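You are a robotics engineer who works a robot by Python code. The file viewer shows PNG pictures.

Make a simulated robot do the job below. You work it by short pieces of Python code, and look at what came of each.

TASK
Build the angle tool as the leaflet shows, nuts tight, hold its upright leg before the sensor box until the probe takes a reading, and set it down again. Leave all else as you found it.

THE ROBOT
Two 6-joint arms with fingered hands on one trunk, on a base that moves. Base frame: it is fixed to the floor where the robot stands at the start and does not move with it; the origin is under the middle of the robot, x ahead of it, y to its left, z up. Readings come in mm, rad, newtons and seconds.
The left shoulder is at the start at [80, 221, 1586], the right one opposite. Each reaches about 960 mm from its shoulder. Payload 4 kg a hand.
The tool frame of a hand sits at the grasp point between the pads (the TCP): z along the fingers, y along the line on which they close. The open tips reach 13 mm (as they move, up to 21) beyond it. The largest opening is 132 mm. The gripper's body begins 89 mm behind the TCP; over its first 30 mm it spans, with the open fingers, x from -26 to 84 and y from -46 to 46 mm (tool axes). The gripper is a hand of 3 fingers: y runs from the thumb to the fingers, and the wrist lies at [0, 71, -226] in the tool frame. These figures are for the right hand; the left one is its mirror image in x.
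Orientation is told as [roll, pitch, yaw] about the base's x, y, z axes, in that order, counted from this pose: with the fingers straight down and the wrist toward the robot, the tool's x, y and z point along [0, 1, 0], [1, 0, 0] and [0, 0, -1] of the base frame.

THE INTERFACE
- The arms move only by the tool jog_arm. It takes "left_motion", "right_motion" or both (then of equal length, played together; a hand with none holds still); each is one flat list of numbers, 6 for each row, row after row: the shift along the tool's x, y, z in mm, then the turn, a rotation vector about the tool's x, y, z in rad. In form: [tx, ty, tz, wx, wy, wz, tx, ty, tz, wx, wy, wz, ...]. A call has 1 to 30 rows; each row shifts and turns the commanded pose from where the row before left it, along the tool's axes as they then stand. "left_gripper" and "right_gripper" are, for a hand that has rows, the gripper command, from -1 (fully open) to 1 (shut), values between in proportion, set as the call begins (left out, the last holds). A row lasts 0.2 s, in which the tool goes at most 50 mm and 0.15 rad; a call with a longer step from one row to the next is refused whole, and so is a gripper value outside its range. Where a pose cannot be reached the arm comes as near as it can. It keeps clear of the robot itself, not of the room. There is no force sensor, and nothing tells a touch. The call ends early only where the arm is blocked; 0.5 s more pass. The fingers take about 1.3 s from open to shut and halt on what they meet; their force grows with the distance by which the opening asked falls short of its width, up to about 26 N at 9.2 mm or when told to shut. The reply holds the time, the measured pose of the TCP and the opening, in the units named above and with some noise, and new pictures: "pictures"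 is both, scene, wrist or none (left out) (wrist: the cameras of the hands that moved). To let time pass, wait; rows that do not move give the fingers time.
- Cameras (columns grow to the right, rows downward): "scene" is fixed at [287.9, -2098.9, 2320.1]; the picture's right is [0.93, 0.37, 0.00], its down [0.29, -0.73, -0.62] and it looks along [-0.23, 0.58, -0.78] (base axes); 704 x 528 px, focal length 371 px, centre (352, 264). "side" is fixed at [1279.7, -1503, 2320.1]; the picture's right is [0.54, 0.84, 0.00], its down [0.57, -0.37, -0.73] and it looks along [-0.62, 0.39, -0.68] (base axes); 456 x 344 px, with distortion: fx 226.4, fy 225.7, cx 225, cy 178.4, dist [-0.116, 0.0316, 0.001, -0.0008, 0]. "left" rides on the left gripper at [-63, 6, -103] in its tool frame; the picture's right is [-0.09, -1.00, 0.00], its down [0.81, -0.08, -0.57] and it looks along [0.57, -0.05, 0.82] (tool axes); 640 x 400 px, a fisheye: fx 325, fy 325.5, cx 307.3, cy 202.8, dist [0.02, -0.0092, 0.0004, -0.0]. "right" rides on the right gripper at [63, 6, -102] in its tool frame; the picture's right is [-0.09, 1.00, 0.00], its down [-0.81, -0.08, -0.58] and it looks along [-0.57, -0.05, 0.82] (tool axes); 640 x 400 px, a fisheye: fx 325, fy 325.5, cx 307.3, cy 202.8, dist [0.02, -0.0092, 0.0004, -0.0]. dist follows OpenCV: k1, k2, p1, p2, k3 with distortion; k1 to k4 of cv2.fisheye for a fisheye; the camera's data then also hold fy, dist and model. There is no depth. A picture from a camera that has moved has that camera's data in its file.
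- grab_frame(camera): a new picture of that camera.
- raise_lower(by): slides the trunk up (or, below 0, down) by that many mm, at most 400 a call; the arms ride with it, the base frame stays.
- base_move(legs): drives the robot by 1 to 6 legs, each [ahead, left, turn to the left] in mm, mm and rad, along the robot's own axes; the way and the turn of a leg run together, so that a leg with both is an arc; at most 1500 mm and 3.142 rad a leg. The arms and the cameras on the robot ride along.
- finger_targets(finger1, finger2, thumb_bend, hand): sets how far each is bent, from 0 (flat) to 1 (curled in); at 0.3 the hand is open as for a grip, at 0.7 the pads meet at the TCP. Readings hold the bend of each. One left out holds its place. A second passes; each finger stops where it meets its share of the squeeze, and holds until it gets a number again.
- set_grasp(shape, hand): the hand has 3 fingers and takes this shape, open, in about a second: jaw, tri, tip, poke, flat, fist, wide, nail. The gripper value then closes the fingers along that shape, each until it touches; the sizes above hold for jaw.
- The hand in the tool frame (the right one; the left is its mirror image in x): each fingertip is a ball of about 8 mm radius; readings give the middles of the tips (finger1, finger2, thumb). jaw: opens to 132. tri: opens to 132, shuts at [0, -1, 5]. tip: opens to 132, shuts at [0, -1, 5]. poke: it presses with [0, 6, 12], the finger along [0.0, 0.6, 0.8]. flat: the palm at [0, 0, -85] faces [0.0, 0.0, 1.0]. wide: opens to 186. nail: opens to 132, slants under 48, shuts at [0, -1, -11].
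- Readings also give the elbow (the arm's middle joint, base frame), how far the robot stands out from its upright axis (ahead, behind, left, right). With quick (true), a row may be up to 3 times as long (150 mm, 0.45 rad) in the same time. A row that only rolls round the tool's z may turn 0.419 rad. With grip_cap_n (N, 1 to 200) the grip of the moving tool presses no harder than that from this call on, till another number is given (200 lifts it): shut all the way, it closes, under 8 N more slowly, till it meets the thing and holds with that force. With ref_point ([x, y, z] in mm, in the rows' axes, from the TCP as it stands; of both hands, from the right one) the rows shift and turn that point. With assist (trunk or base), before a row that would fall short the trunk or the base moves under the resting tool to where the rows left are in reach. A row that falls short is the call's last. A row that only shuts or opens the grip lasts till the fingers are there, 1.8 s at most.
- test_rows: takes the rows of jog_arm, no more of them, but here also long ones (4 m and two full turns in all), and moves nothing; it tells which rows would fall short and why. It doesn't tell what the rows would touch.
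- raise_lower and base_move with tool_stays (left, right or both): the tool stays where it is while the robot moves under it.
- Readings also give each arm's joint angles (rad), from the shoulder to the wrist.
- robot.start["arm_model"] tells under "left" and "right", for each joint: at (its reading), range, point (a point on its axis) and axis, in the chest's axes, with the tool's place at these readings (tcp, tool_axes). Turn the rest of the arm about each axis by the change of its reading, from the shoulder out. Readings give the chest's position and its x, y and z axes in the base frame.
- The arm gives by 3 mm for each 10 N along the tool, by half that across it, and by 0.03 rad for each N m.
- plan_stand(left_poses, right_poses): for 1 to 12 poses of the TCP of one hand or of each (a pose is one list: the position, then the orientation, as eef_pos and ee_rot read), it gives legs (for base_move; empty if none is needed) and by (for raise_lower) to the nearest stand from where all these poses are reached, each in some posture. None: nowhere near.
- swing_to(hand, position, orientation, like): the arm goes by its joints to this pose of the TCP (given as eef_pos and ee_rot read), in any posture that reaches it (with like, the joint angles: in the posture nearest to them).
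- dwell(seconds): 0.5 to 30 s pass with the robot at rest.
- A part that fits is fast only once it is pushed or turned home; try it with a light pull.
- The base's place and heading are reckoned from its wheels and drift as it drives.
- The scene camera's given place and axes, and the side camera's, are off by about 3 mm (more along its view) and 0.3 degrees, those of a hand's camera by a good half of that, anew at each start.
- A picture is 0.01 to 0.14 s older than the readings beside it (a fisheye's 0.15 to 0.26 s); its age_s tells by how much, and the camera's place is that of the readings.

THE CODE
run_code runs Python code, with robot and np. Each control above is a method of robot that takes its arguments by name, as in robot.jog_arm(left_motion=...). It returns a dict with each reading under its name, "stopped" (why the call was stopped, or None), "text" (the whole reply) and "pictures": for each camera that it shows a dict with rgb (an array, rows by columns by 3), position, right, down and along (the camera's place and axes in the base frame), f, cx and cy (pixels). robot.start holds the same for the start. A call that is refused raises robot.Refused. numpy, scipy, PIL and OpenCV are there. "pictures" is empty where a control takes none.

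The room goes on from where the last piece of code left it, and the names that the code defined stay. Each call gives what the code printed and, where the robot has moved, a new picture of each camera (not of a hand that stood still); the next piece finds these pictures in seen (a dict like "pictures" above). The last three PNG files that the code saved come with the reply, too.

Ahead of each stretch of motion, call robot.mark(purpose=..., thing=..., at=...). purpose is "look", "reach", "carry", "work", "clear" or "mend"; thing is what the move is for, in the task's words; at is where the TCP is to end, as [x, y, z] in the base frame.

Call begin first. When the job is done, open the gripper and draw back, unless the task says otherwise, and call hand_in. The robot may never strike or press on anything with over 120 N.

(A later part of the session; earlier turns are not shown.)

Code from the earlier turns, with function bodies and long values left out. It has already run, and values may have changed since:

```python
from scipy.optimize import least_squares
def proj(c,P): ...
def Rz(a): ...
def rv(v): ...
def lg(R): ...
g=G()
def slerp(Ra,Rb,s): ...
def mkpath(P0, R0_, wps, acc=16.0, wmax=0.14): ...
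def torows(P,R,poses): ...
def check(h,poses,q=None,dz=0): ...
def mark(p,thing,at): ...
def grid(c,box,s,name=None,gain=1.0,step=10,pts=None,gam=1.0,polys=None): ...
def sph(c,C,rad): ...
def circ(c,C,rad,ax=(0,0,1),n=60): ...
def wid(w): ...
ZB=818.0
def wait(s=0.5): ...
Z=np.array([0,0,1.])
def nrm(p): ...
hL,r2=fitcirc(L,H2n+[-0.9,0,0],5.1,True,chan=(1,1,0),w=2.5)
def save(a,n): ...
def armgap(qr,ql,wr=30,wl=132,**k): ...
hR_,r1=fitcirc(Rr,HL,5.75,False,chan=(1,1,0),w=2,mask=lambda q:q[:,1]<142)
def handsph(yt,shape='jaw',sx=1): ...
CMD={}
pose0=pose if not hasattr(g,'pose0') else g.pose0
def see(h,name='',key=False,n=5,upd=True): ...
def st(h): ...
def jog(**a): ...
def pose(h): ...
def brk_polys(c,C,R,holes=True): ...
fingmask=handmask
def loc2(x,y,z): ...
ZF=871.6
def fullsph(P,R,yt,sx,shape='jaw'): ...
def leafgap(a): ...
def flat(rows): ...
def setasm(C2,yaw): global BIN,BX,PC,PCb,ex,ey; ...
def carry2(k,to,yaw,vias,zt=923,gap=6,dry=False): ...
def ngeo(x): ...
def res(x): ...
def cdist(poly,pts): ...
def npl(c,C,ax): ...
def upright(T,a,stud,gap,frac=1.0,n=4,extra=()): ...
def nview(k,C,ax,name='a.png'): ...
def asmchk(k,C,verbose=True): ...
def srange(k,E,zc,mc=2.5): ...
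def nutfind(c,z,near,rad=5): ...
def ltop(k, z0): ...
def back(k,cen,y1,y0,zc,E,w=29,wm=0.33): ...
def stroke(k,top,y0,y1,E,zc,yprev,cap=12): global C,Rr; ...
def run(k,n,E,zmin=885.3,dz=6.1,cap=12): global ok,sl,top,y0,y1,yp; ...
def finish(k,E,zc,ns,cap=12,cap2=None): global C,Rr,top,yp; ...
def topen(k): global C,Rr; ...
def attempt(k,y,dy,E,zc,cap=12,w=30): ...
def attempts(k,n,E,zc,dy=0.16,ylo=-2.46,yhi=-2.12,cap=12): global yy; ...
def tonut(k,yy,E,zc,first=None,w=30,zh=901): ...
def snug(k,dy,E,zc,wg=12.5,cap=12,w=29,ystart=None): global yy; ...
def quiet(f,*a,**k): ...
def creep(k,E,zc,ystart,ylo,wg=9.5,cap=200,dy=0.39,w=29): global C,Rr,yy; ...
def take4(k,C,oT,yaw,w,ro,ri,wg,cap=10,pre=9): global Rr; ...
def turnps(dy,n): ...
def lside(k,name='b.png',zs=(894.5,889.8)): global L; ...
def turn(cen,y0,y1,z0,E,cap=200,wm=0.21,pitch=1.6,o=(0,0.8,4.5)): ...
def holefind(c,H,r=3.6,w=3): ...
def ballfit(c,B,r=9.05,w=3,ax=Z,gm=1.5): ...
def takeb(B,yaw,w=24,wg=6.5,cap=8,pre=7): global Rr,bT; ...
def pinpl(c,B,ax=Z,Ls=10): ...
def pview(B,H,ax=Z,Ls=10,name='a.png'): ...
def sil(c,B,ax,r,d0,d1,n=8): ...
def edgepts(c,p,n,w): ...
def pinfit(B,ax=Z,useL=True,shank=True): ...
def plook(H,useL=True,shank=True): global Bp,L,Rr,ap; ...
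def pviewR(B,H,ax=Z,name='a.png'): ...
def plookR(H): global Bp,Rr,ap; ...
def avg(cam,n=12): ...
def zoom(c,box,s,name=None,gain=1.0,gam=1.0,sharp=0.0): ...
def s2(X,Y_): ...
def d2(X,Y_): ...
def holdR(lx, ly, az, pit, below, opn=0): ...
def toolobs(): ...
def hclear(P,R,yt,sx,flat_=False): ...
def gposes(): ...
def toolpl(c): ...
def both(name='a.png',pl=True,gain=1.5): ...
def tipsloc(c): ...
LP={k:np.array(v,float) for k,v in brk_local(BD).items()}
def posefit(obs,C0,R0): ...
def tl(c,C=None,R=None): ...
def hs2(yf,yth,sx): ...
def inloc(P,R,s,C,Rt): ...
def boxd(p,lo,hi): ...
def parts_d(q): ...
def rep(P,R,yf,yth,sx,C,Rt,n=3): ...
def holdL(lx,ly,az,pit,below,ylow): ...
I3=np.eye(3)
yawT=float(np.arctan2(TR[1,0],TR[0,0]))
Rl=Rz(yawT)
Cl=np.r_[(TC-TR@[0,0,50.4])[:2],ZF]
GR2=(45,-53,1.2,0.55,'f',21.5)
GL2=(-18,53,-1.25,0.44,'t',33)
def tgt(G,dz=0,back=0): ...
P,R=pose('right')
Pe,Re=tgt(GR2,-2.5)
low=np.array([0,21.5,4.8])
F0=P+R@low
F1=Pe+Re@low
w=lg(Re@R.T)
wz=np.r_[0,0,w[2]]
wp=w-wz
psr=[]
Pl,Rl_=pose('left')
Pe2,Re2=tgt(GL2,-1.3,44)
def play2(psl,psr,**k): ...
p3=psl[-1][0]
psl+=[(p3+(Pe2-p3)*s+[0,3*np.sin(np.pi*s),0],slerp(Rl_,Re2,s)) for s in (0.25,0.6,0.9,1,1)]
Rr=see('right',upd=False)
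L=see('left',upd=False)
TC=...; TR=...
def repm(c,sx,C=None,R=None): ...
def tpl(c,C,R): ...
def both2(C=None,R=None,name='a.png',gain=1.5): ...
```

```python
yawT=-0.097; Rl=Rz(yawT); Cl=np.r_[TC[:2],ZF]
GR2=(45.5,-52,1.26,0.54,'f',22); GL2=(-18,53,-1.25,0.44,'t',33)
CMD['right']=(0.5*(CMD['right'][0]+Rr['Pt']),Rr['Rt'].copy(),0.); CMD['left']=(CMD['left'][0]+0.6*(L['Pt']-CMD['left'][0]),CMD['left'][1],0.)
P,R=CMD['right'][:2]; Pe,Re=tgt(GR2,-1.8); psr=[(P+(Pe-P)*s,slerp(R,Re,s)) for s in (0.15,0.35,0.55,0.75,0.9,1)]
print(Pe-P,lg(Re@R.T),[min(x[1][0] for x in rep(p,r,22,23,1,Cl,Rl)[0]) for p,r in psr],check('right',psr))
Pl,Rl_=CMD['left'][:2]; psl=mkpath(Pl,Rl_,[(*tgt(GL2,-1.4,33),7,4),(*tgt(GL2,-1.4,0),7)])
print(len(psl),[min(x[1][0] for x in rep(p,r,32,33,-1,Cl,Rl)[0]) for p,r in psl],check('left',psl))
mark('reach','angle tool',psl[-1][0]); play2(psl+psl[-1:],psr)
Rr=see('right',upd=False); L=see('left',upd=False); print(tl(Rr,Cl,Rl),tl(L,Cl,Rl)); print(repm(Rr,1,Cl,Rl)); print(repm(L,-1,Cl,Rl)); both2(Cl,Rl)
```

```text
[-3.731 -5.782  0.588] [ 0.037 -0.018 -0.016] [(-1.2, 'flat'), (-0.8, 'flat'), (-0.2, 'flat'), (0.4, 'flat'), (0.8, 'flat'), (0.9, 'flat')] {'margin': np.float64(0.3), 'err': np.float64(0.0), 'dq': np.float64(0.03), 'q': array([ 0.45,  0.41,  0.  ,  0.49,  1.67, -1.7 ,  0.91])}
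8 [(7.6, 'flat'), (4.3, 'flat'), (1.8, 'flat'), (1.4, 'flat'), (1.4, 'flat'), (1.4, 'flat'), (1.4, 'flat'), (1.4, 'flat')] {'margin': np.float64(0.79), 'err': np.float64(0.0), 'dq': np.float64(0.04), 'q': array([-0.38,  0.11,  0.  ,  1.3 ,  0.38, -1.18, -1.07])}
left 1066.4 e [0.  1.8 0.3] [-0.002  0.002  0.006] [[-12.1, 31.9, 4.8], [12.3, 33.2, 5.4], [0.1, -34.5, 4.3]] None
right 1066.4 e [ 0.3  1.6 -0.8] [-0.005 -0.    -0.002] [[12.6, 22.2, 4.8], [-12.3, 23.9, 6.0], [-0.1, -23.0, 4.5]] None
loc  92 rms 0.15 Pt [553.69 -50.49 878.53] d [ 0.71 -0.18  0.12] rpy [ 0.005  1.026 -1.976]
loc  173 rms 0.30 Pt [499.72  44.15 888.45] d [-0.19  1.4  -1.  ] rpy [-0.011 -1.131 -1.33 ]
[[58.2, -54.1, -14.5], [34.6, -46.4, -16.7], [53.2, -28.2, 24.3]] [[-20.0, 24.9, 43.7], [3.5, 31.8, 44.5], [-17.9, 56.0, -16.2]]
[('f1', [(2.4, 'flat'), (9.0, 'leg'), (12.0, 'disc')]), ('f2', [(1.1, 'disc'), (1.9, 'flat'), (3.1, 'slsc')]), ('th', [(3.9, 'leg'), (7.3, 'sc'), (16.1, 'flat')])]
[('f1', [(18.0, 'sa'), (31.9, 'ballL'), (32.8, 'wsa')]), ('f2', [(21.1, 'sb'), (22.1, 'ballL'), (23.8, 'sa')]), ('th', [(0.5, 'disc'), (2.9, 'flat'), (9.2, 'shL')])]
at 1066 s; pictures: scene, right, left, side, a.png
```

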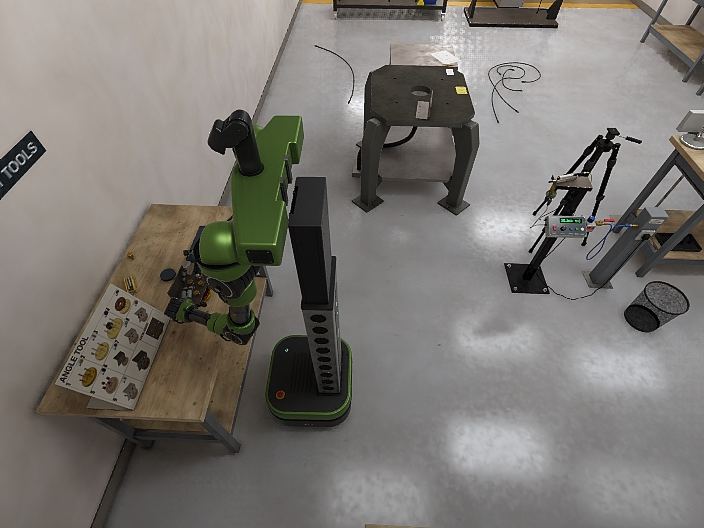

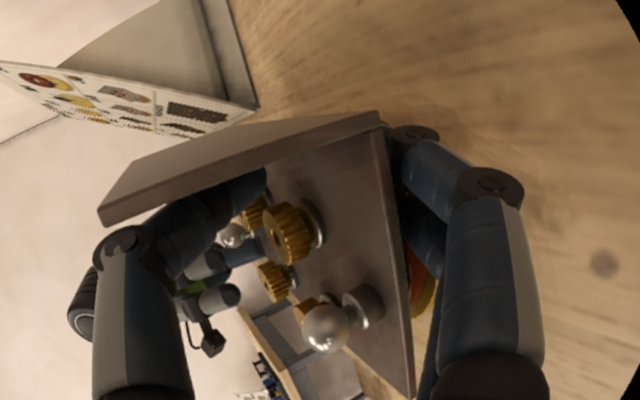

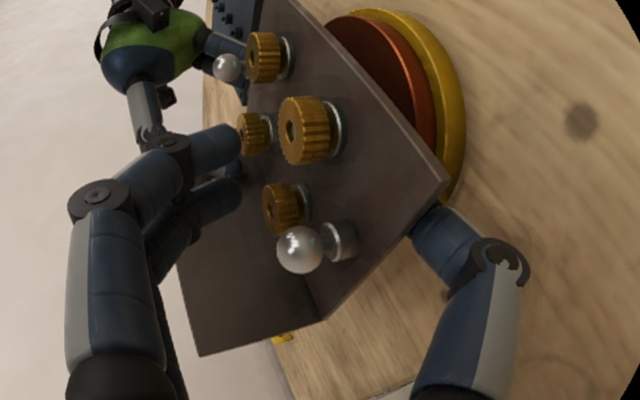

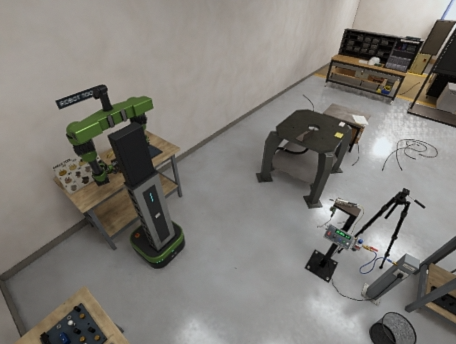

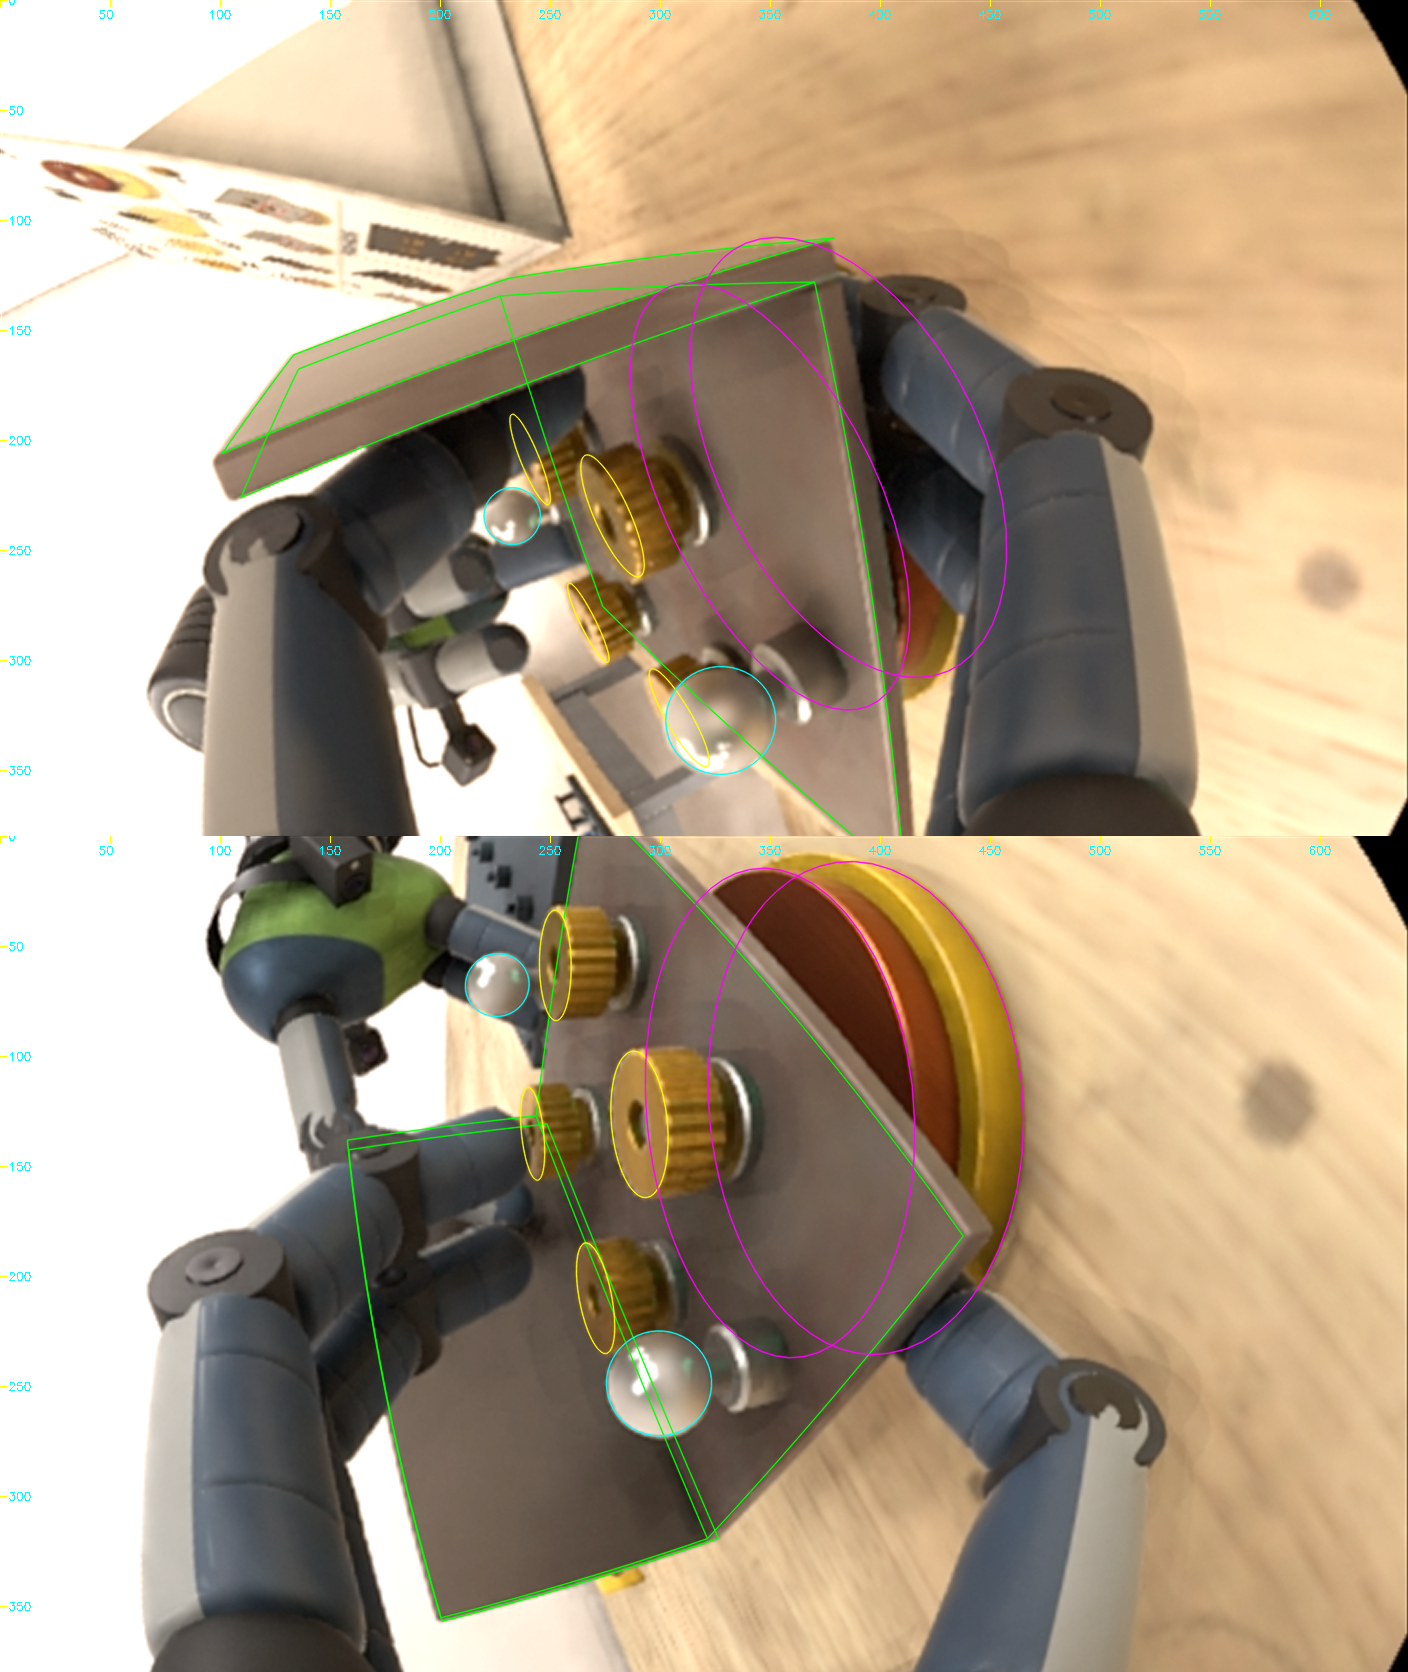

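```python
dLw=Rl@[np.cos(-1.25),np.sin(-1.25),0]
Pl,Rl_=CMD['left'][:2]; P,R=CMD['right'][:2]; zs=(1.2,2.6,4.2,6.2,8.2,10,10.5)
mark('carry','angle tool',P+[0,0,10.5])
play2([(Pl+dLw*min(2,z)+[0,0,z+min(0.7,z)],Rl_) for z in zs],[(P+[0,0,z],R) for z in zs])
t0=g.r['time']; Rr=see('right',upd=False); L=see('left',upd=False); print(g.r['time'],L.get('time'))
print(Rr['Pt']-CMD['right'][0],L['Pt']-CMD['left'][0],Rr['tips'].tolist(),L['tips'].tolist())
both2(Cl+[0,0,7],Rl)
```

```text
left 1068.3 e [ 1.4 -4.2 -1.8] [-0.023 -0.004  0.006] [[-12.1, 31.9, 4.8], [12.3, 33.2, 5.4], [-0.2, -35.4, 4.7]] None
right 1068.3 e [-0.8  1.5 -4.1] [ 0.002 -0.004  0.003] [[12.4, 24.7, 5.5], [-12.3, 25.7, 6.0], [-0.1, -23.0, 4.5]] None
loc  72 rms 0.28 Pt [551.88 -49.95 886.12] d [1.86 0.38 0.15] rpy [ 0.015  1.034 -1.96 ]
loc  67 rms 0.39 Pt [501.63  38.22 899.08] d [-0.6   0.61 -0.77] rpy [ 0.011 -1.141 -1.346]
1068.3 None
[-0.857  2.394 -3.415] [ 1.978 -1.181 -0.699] [[12.4, 24.7, 5.5], [-12.3, 25.7, 6.0], [-0.1, -23.0, 4.5]] [[-12.1, 31.9, 4.8], [12.3, 33.2, 5.4], [-0.2, -35.4, 4.7]]
at 1070 s; pictures: scene, right, left, side, a.png
```

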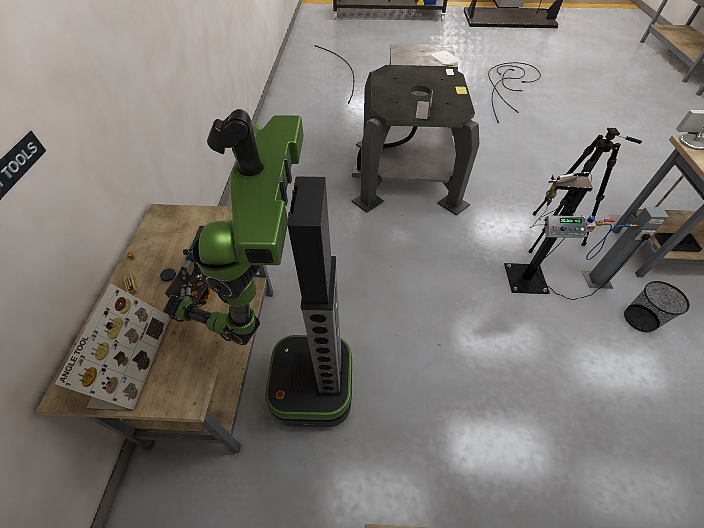

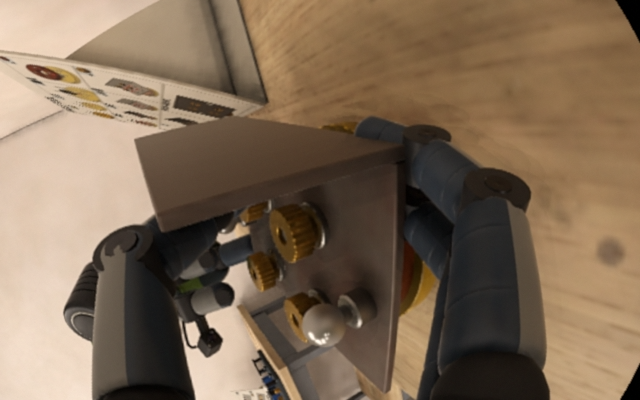

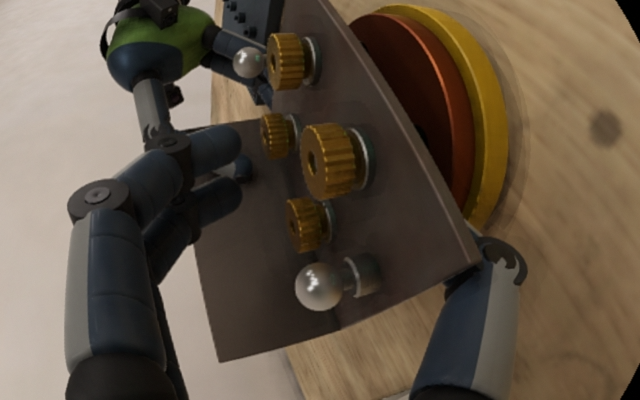

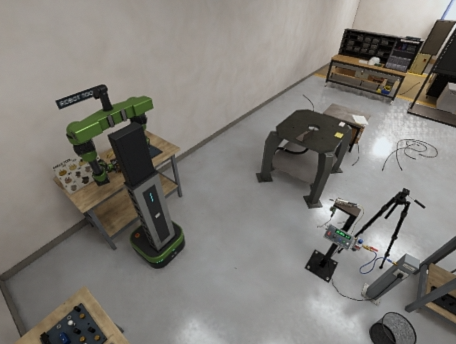

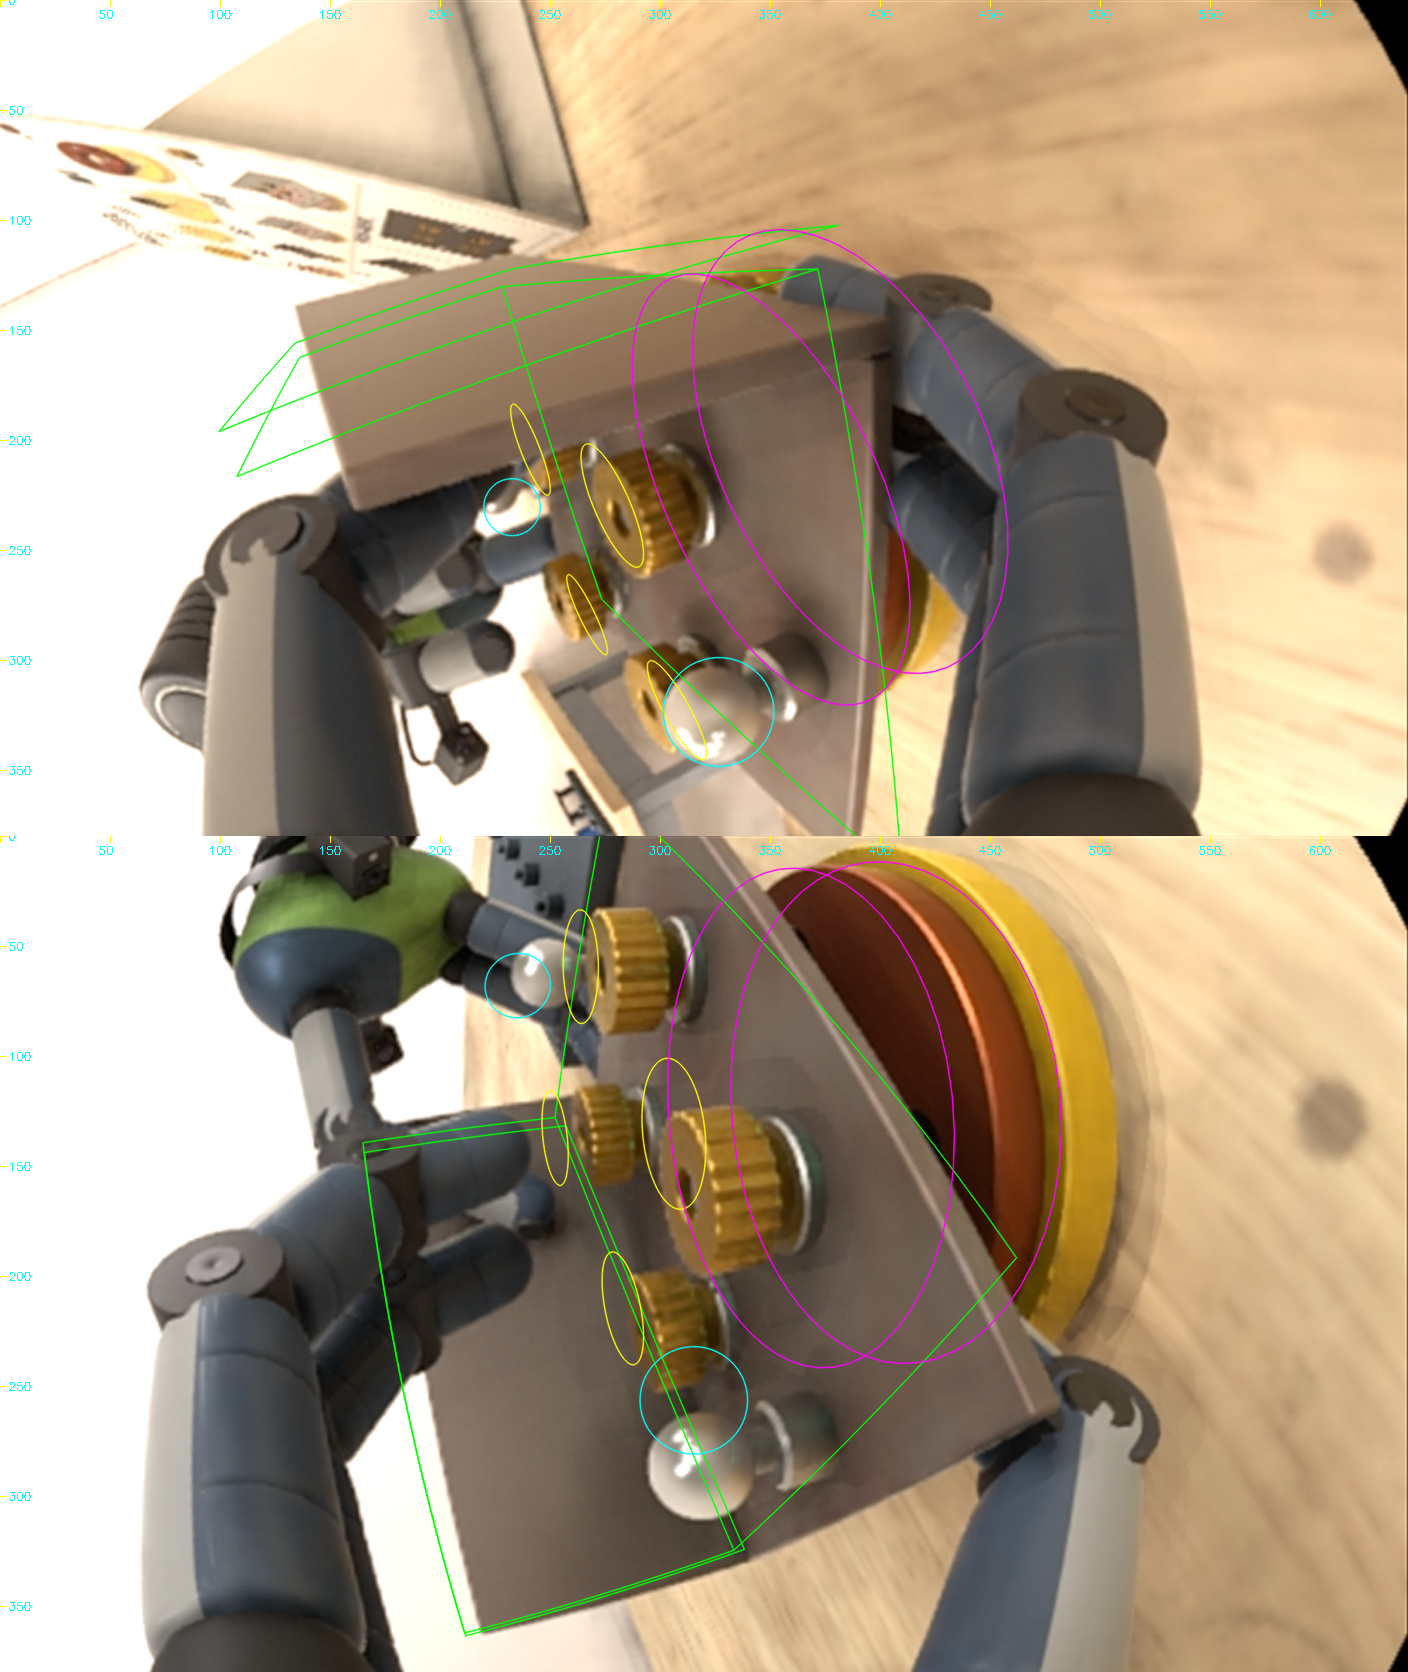

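```python
TC,TR=posefit([(Rr,'to_near',(157.3,211)),(Rr,'ti_near',(162.7,231.8)),(Rr,'o_near',(403.6,146.4)),(Rr,'to_far',(134.5,139)),(Rr,'o_far',(232.7,116.4)),(Rr,'bR',(324,325)),(Rr,'nsc',(282.3,236)),(L,'f_far',(470,263.2)),(L,'o_far',(341,329)),(L,'ti_far',(219,361.8)),(L,'bL',(318.6,286.4)),(L,'bR',(247.7,61.8)),(L,'nsa',(311.8,162.3))],Cl,Rl)
print(TC,lg(TR)); print(tl(Rr),tl(L)); print(repm(Rr,1)); print(repm(L,-1))
a=np.linspace(0,2*np.pi,36); rim=TC+(np.c_[65*np.cos(a),65*np.sin(a),-50.4+0*a])@TR.T; print('base rim above bench',(rim[:,2]-ZB).min().round(1),(rim[:,2]-ZB).max().round(1),a[rim[:,2].argmin()])
r1=robot.grab_frame(camera='left'); r2=robot.grab_frame(camera='left'); print(r1['time'],r2['time'],np.abs(r1['pictures']['left']['rgb'].astype(float)-L['rgb']).mean(),r2['left_eef_pos'],r2['left_fingertips'],r2['right_fingertips'])
both2()
```

```text
res [ 0.3  2.5  0.6  0.6 -0.5 -3.1  0.9  1.2  2.4  0.2  0.1 -0.5  0.  -1.6 -1.7 -0.3  4.  -0.1  0.4  2.2 -0.2 -0.1 -1.9  0.6 -0.6  0.7]
[506.128   9.192 878.039] [ 0.047  0.088 -0.207]
[[68.8, -59.1, -7.4], [44.8, -54.5, -11.1], [57.1, -32.0, 32.1]] [[-18.2, 8.0, 46.2], [4.1, 17.6, 49.0], [-13.6, 36.4, -15.8]]
[('f1', [(-5.0, 'flat'), (-0.4, 'leg'), (25.6, 'disc')]), ('f2', [(-2.3, 'flat'), (8.6, 'disc'), (15.6, 'leg')]), ('th', [(-0.0, 'leg'), (15.0, 'sc'), (24.0, 'flat')])]
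[('f1', [(21.8, 'sa'), (28.0, 'sd'), (36.5, 'wsa')]), ('f2', [(25.6, 'sb'), (28.5, 'sa'), (36.1, 'ballL')]), ('th', [(-3.2, 'disc'), (-2.2, 'slsa'), (0.7, 'flat')])]
base rim above bench 0.3 13.1 5.924146146769324
Traceback (most recent call last):
  File "code433", line 4, in <module>
    r1=robot.grab_frame(camera='left'); r2=robot.grab_frame(camera='left'); print(r1['time'],r2['time'],np.abs(r1['pictures']['left']['rgb'].astype(float)-L['rgb']).mean(),r2['left_eef_pos'],r2['left_fingertips'],r2['right_fingertips'])
                                                                                  ~~^^^^^^^^
KeyError: 'time'
at 1070 s; pictures: none, as the robot has not moved
```

```python
print(r1.keys(), r1['text'][:600])
print(np.abs(r1['pictures']['left']['rgb'].astype(float)-L['rgb']).mean())
both2()
```

```text
dict_keys(['stopped', 'text', 'taken', 'pictures']) taken
1.5441536458333334
at 1070 s; pictures: a.png
```

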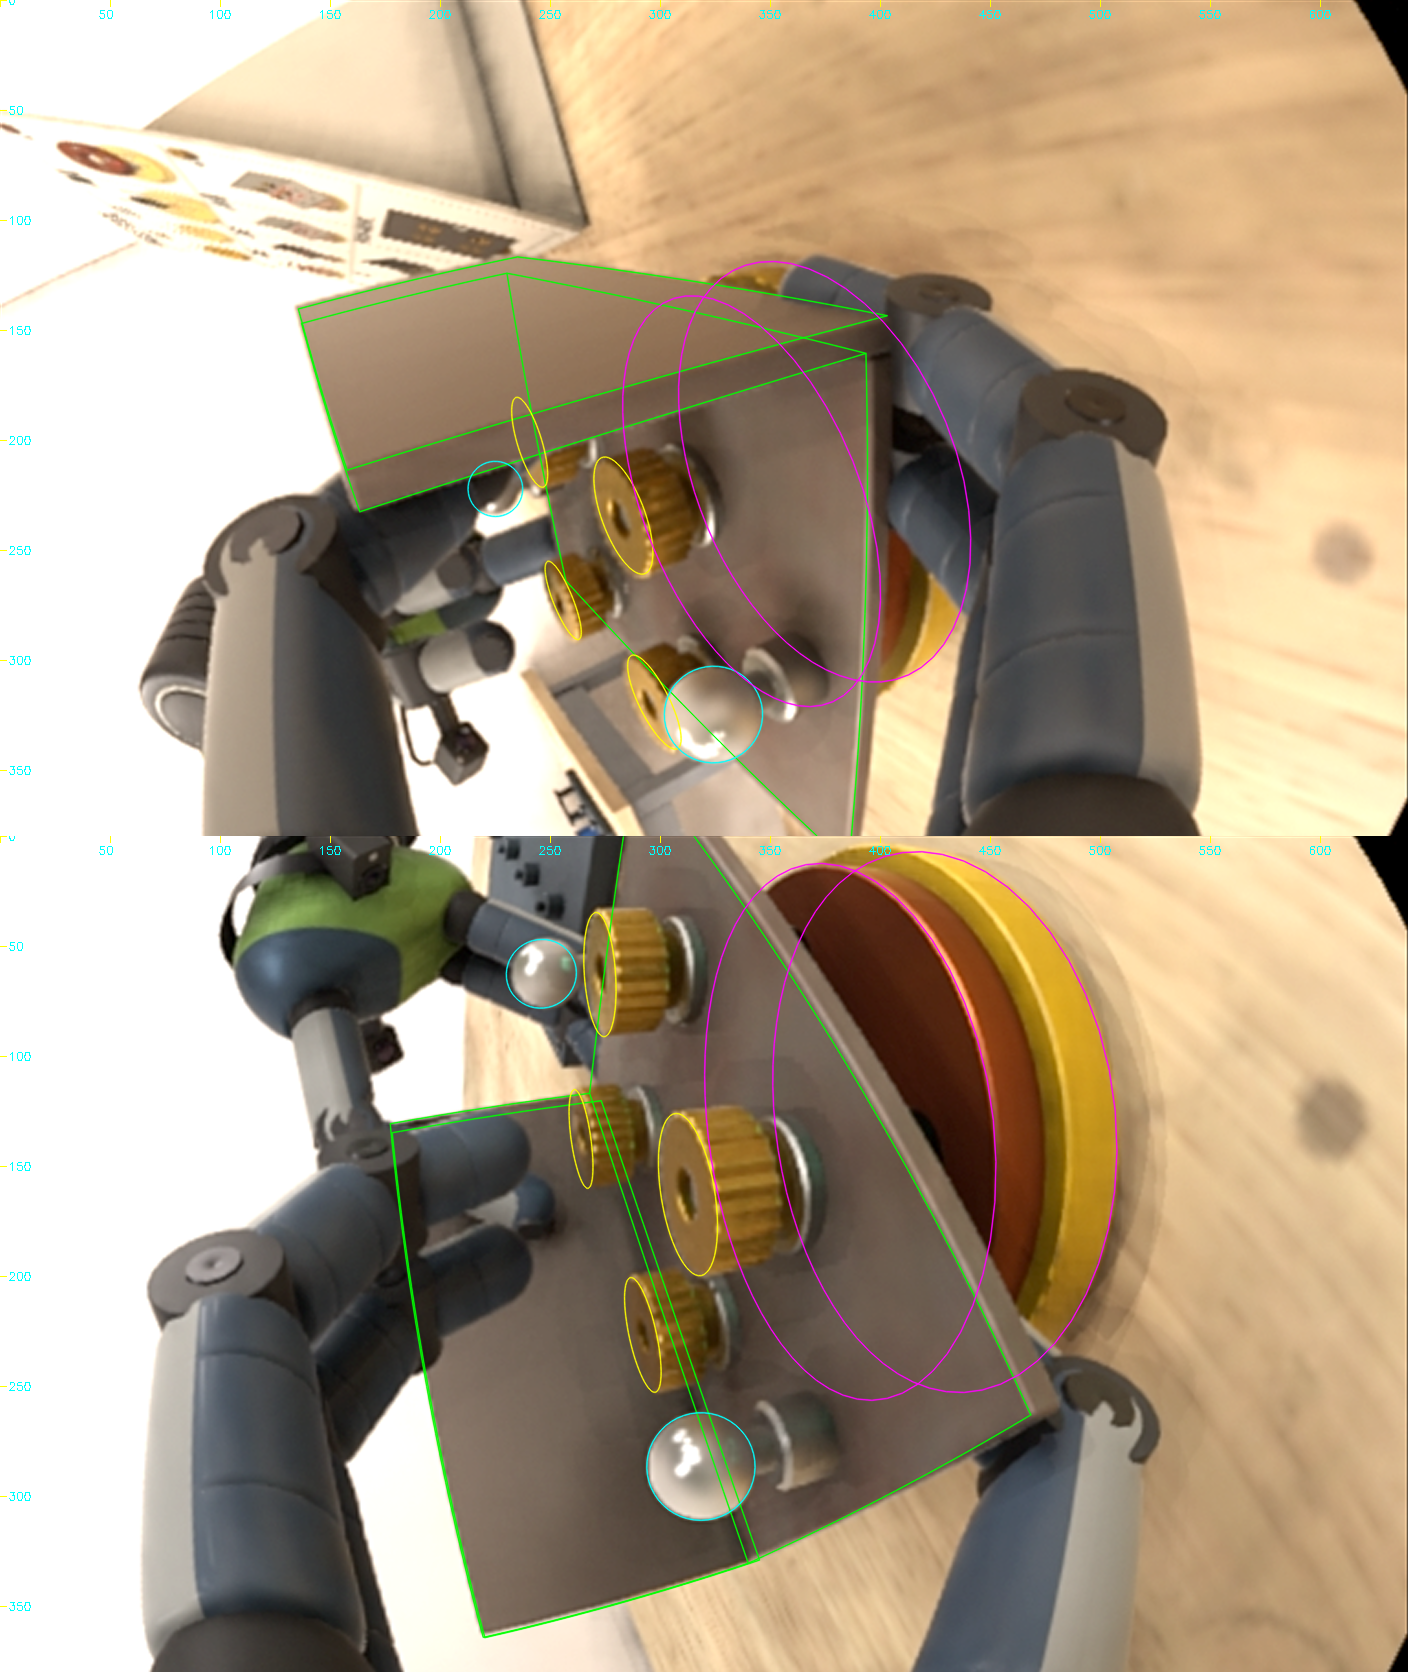

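```python
from scipy.optimize import minimize
def hsfine(yf1,yf2,yth,sx,sub=4):
    out=[];idx=[]
    for i,y in enumerate((yf1,yf2,yth-1)):
        a=handsph(y,'jaw',sx); n=len(a)//3; a=a[i*n:(i+1)*n]; body=a[:-3]; nail=a[-3:]
        t=np.linspace(0,len(body)-1,(len(body)-1)*sub+1); f=np.stack([np.interp(t,np.arange(len(body)),body[:,j]) for j in range(4)],1)
        out.append(np.r_[f,nail]); idx+=[i]*(len(f)+3)
    return np.vstack(out),np.array(idx)
def wsph(P,R,ys,sx):
    s,idx=hsfine(*ys,sx); return np.c_[P+s[:,:3]@R.T,s[:,3]],idx
aa=np.linspace(0,2*np.pi,72,endpoint=False); RIM=np.c_[65*np.cos(aa),65*np.sin(aa),-50.4+0*aa]
def energy(x,SW,C0,R0,com,W=38,k=15,bench=True,gdir=(0,0,1),out=False):
    C=C0+x[:3]; R=rv(x[3:]/60)@R0; E=W*((C+R@com-C0)@np.array(gdir,float)); con=[]
    for nm,(s,idx) in SW.items():
        q=np.c_[(s[:,:3]-C)@R,s[:,3]]; D=parts_d(q)
        for part,d in D.items():
            if d.min()>0: continue
            for i in range(idx.max()+1):
                m=np.flatnonzero(idx==i); j=m[d[m].argmin()]
                if d[j]<0: E+=0.5*k*d[j]**2; con.append((nm,i,part,round(-k*d[j],1),q[j,:3].round(0).tolist()))
    if bench:
        h=(C+RIM@R.T)[:,2].min()-ZB
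        if h<0: E+=0.5*50*h*h; con.append(('bench',round(-50*h,1)))
    return (C,R,con) if out else E
def settle(SW,C0,R0,com,**kw):
    x=np.zeros(6)
    for it in range(3):
        s=minimize(energy,x,args=(SW,C0,R0,com,*kw.values()) if kw else (SW,C0,R0,com),method='BFGS',options=dict(maxiter=150,eps=1e-3)); x=s.x+1e-2*np.random.randn(6)
    return energy(s.x,SW,C0,R0,com,*kw.values(),out=True) if kw else energy(s.x,SW,C0,R0,com,out=True)
def ysof(c): t=c['tips']; return (t[0,1],t[1,1],-t[2,1])
SW={'R':wsph(Rr['Pt'],Rr['Rt'],ysof(Rr),1),'L':wsph(L['Pt'],L['Rt'],ysof(L),-1)}
import time; t0=time.time()
for cx in (4,8.3,14):
    C_,R_,con=settle(SW,Cl+[0,0,4],Rl,np.array([cx,0,-20.])); print(cx,C_.round(1),lg(R_).round(3),con)
print(time.time()-t0,'observed',TC,lg(TR))
```

```text
4 [527.5  -5.9 875.7] [-0.007  0.066 -0.097] [('R', 0, 'flat', np.float64(13.5), [38.0, -53.0, -11.0]), ('R', 1, 'flat', np.float64(3.1), [4.0, -82.0, -13.0]), ('R', 1, 'shR', np.float64(3.6), [9.0, -68.0, -16.0]), ('L', 2, 'flat', np.float64(16.2), [-33.0, 52.0, -12.0]), ('bench', np.float64(2.8))]
8.3 [527.8  -6.2 875.7] [-0.008  0.068 -0.103] [('R', 0, 'flat', np.float64(12.8), [38.0, -53.0, -11.0]), ('R', 1, 'flat', np.float64(2.2), [4.0, -82.0, -14.0]), ('R', 1, 'shR', np.float64(3.6), [8.0, -69.0, -16.0]), ('L', 2, 'flat', np.float64(14.9), [-33.0, 52.0, -12.0]), ('bench', np.float64(6.3))]
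14 [686.7  97.2 870.8] [0.    0.    2.115] [('bench', np.float64(37.6))]
24.66648244857788 observed [506.128   9.192 878.039] [ 0.047  0.088 -0.207]
at 1070 s; pictures: none, as the robot has not moved
```

```python
Pl,Rl_=CMD['left'][:2]; P,R=CMD['right'][:2]
lowL=np.array([0,-34,4.2]); lowR=np.array([0,23.5,5.2])
def azpit(R,Rt): z=Rt.T@R[:,2]; return round(float(np.arctan2(z[1],z[0])),3),round(float(-np.arcsin(z[2])),3)
print(azpit(L['Rt'],TR),azpit(Rr['Rt'],TR),azpit(L['Rt'],I3),azpit(Rr['Rt'],I3))
def about(P,R,pt,w,d): 
    F=P+R@pt; Rn=rv(np.array(w,float))@R; return F+d-Rn@pt,Rn
hR=R[:,2]*[1,1,0]; hR/=np.linalg.norm(hR); hL=Rl_[:,2]*[1,1,0]; hL/=np.linalg.norm(hL)
def pitchv(h,a): return np.cross(Z,h)*a      # a>0: nose down
ss=(0.1,0.27,0.45,0.63,0.8,0.93,1)
psl=[about(Pl,Rl_,lowL,lg(Rz(-0.26*s)@rv(pitchv(hL,-0.035*s))),-1.5*hL*s) for s in ss]
psr=[about(P,R,lowR,pitchv(hR,-0.02*s),(10*hR+[-2.0,0,3.5])*s) for s in ss]
print(check('left',psl),check('right',psr),azpit(psl[-1][1],TR),azpit(psr[-1][1],TR))
eL=L['Pt']-Pl; eR=Rr['Pt']-P
for ps,e,sx,yf,yt in ((psl,eL,-1,32,35),(psr,eR,1,25,23)):
    o,q,D,m=rep(ps[-1][0]+e,ps[-1][1],yf,yt,sx,TC,TR); print(o,q[[0,m,2*m],:3].round(1))
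print(leafgap(fullsph(*psl[-1],32,-1)),armgap(check('right',psr)['q'],check('left',psl)['q'],wr=28,wl=48))
```

```text
(-1.099, 0.356) (1.313, 0.552) (-1.334, 0.43) (1.165, 0.536)
{'margin': np.float64(0.71), 'err': np.float64(0.0), 'dq': np.float64(0.06), 'q': array([-0.32,  0.2 ,  0.  ,  1.2 ,  0.47, -1.3 , -1.39])} {'margin': np.float64(0.31), 'err': np.float64(0.0), 'dq': np.float64(0.04), 'q': array([ 0.43,  0.32,  0.  ,  0.68,  1.71, -1.69,  1.01])} (-1.366, 0.351) (1.314, 0.535)
[('f1', [(20.7, 'sa'), (29.8, 'sd'), (35.5, 'wsa')]), ('f2', [(25.0, 'sa'), (28.0, 'sb'), (36.8, 'ballL')]), ('th', [(-2.6, 'disc'), (-1.6, 'slsa'), (1.9, 'flat')])] [[-27.1  12.1  46.2]
 [ -3.6  16.2  48.2]
 [-14.4  38.8 -15.1]]
[('f1', [(-8.6, 'flat'), (-3.2, 'leg'), (22.4, 'disc')]), ('f2', [(-7.5, 'flat'), (8.0, 'wsc'), (8.9, 'slsc')]), ('th', [(0.2, 'leg'), (17.1, 'sc'), (27.6, 'flat')])] [[ 67.8 -50.3  -4.3]
 [ 44.4 -45.6  -6.6]
 [ 56.8 -23.9  36.1]]
100.97043210575248 (57, 8, 6)
at 1070 s; pictures: none, as the robot has not moved
```

```python
wait(0.5); print(g.r['time'],g.r['right_fingertips'],g.r['left_fingertips'],g.r['right_bend'],g.r['left_bend']); st('right'); st('left')
Rr=see('right',upd=False); L=see('left',upd=False)
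EDG={'right':[('to_near','to_far'),('to_near','o_near'),('ti_near','i_near'),('o_near','o_far'),('to_far','o_far'),('i_near','f_near')],'left':[('f_far','f_near'),('f_far','i_far'),('ti_far','i_far'),('ti_far','ti_near')]}
CIR={'right':['nsc','nsa','nsd'],'left':['nsa','nsd','nsb','nsc']}; BAL={'right':['bR'],'left':['bL','bR']}
def toolfit(c,C,R,w=4,iters=6,base=True):
    h=c['hand']; m=fingmask(c,grow=2)>0
    def pf(x):
        C_=C+x[:3]; R_=rv(x[3:]/100)@R; pl=[]
        for a,b in EDG[h]: pl.append(proj(c,C_+np.linspace(LP[a]+(LP[b]-LP[a])*0.05,LP[b]+(LP[a]-LP[b])*0.05,30)@R_.T))
        for k in BAL[h]: pl.append(sph(c,C_+R_@LP[k],9.0)[::2])
        for k in CIR[h]: pl.append(circ(c,C_+R_@LP[k],12.7,R_[:,2],24))
        if h=='left' and base: pl.append(circ(c,C_+R_@[0,0.6,-50.4],65,R_[:,2],60)); pl.append(circ(c,C_+R_@[0,0.6,-25.1],60,R_[:,2],60))
        return np.vstack(pl),np.vstack([nrm(q) for q in pl])
    x=np.zeros(6)
    for it in range(iters):
        p,n=pf(x); q,s=edgepts(c,p,n,w); ww=np.minimum(s/np.percentile(s,60),1)**2; ok=(q[:,1]>2)&(q[:,1]<397)&(q[:,0]>2)&(q[:,0]<637); qi=np.clip(np.round(q).astype(int),0,[639,399])
        ww=ww*ok
        so=least_squares(lambda y:ww*((pf(y)[0]-q)*n).sum(1),x+1e-4,loss='cauchy',f_scale=0.5); x=so.x; w=max(1.5,w*0.75)
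    return C+x[:3],rv(x[3:]/100)@R
CR,RRt=toolfit(Rr,TC,TR); CLt,RLt=toolfit(L,TC,TR)
print(CR,lg(RRt),CLt,lg(RLt)); print(tl(Rr,CR,RRt),tl(L,CLt,RLt)); print(repm(Rr,1,CR,RRt)); print(repm(L,-1,CLt,RLt))
s,idx=wsph(Rr['Pt'],Rr['Rt'],ysof(Rr),1)
grid(Rr,(300,90,540,300),6,'a.png',1.6,gam=0.8,step=20,polys=tpl(Rr,CR,RRt)[:11]+[(sph(Rr,s[j,:3],s[j,3]),(255,0,0)) for j in (0,24,52)]);
```

```text
1070.1 [[12.3, 29.9, 7.3], [-12.5, 27.0, 5.9], [-0.1, -23.0, 4.5]] [[-12.1, 31.9, 4.8], [12.3, 33.2, 5.4], [-0.1, -34.7, 4.5]] [0.56, 0.58, 0.61] [0.56, 0.56, 0.54]
right t 1070.1 P [549.9 -50.1 885.6] e [-2.8  2.2 -3.9] rpy [ 0.01   1.032 -1.963] w 31.8 stopped None
left t 1070.1 P [501.9  37.9 899.7] e [ 2.3 -1.6 -0.1] rpy [ 0.018 -1.138 -1.352] w 49.9 stopped None
loc  70 rms 0.24 Pt [551.27 -49.47 886.11] d [1.68 0.51 0.07] rpy [ 0.011  1.033 -1.963]
loc  69 rms 0.42 Pt [502.09  38.67 899.26] d [-0.08  1.11 -0.48] rpy [ 0.016 -1.137 -1.349]
[506.385   7.716 879.958] [ 0.031  0.114 -0.217] [506.237   9.464 878.387] [ 0.031  0.098 -0.218]
[[68.9, -57.7, -14.2], [44.4, -52.9, -14.1], [55.7, -30.2, 30.8]] [[-18.3, 7.2, 46.0], [3.9, 17.0, 49.1], [-13.5, 36.8, -14.7]]
[('f1', [(0.3, 'flat'), (4.9, 'leg'), (23.4, 'disc')]), ('f2', [(0.1, 'flat'), (5.3, 'disc'), (14.4, 'slsc')]), ('th', [(1.4, 'leg'), (12.9, 'sc'), (22.7, 'flat')])]
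[('f1', [(21.8, 'sa'), (27.3, 'sd'), (36.4, 'wsa')]), ('f2', [(25.9, 'sb'), (28.6, 'sa'), (36.8, 'ballL')]), ('th', [(-2.1, 'disc'), (-2.1, 'slsa'), (-0.7, 'flat')])]
at 1070 s; pictures: scene, side, a.png
```

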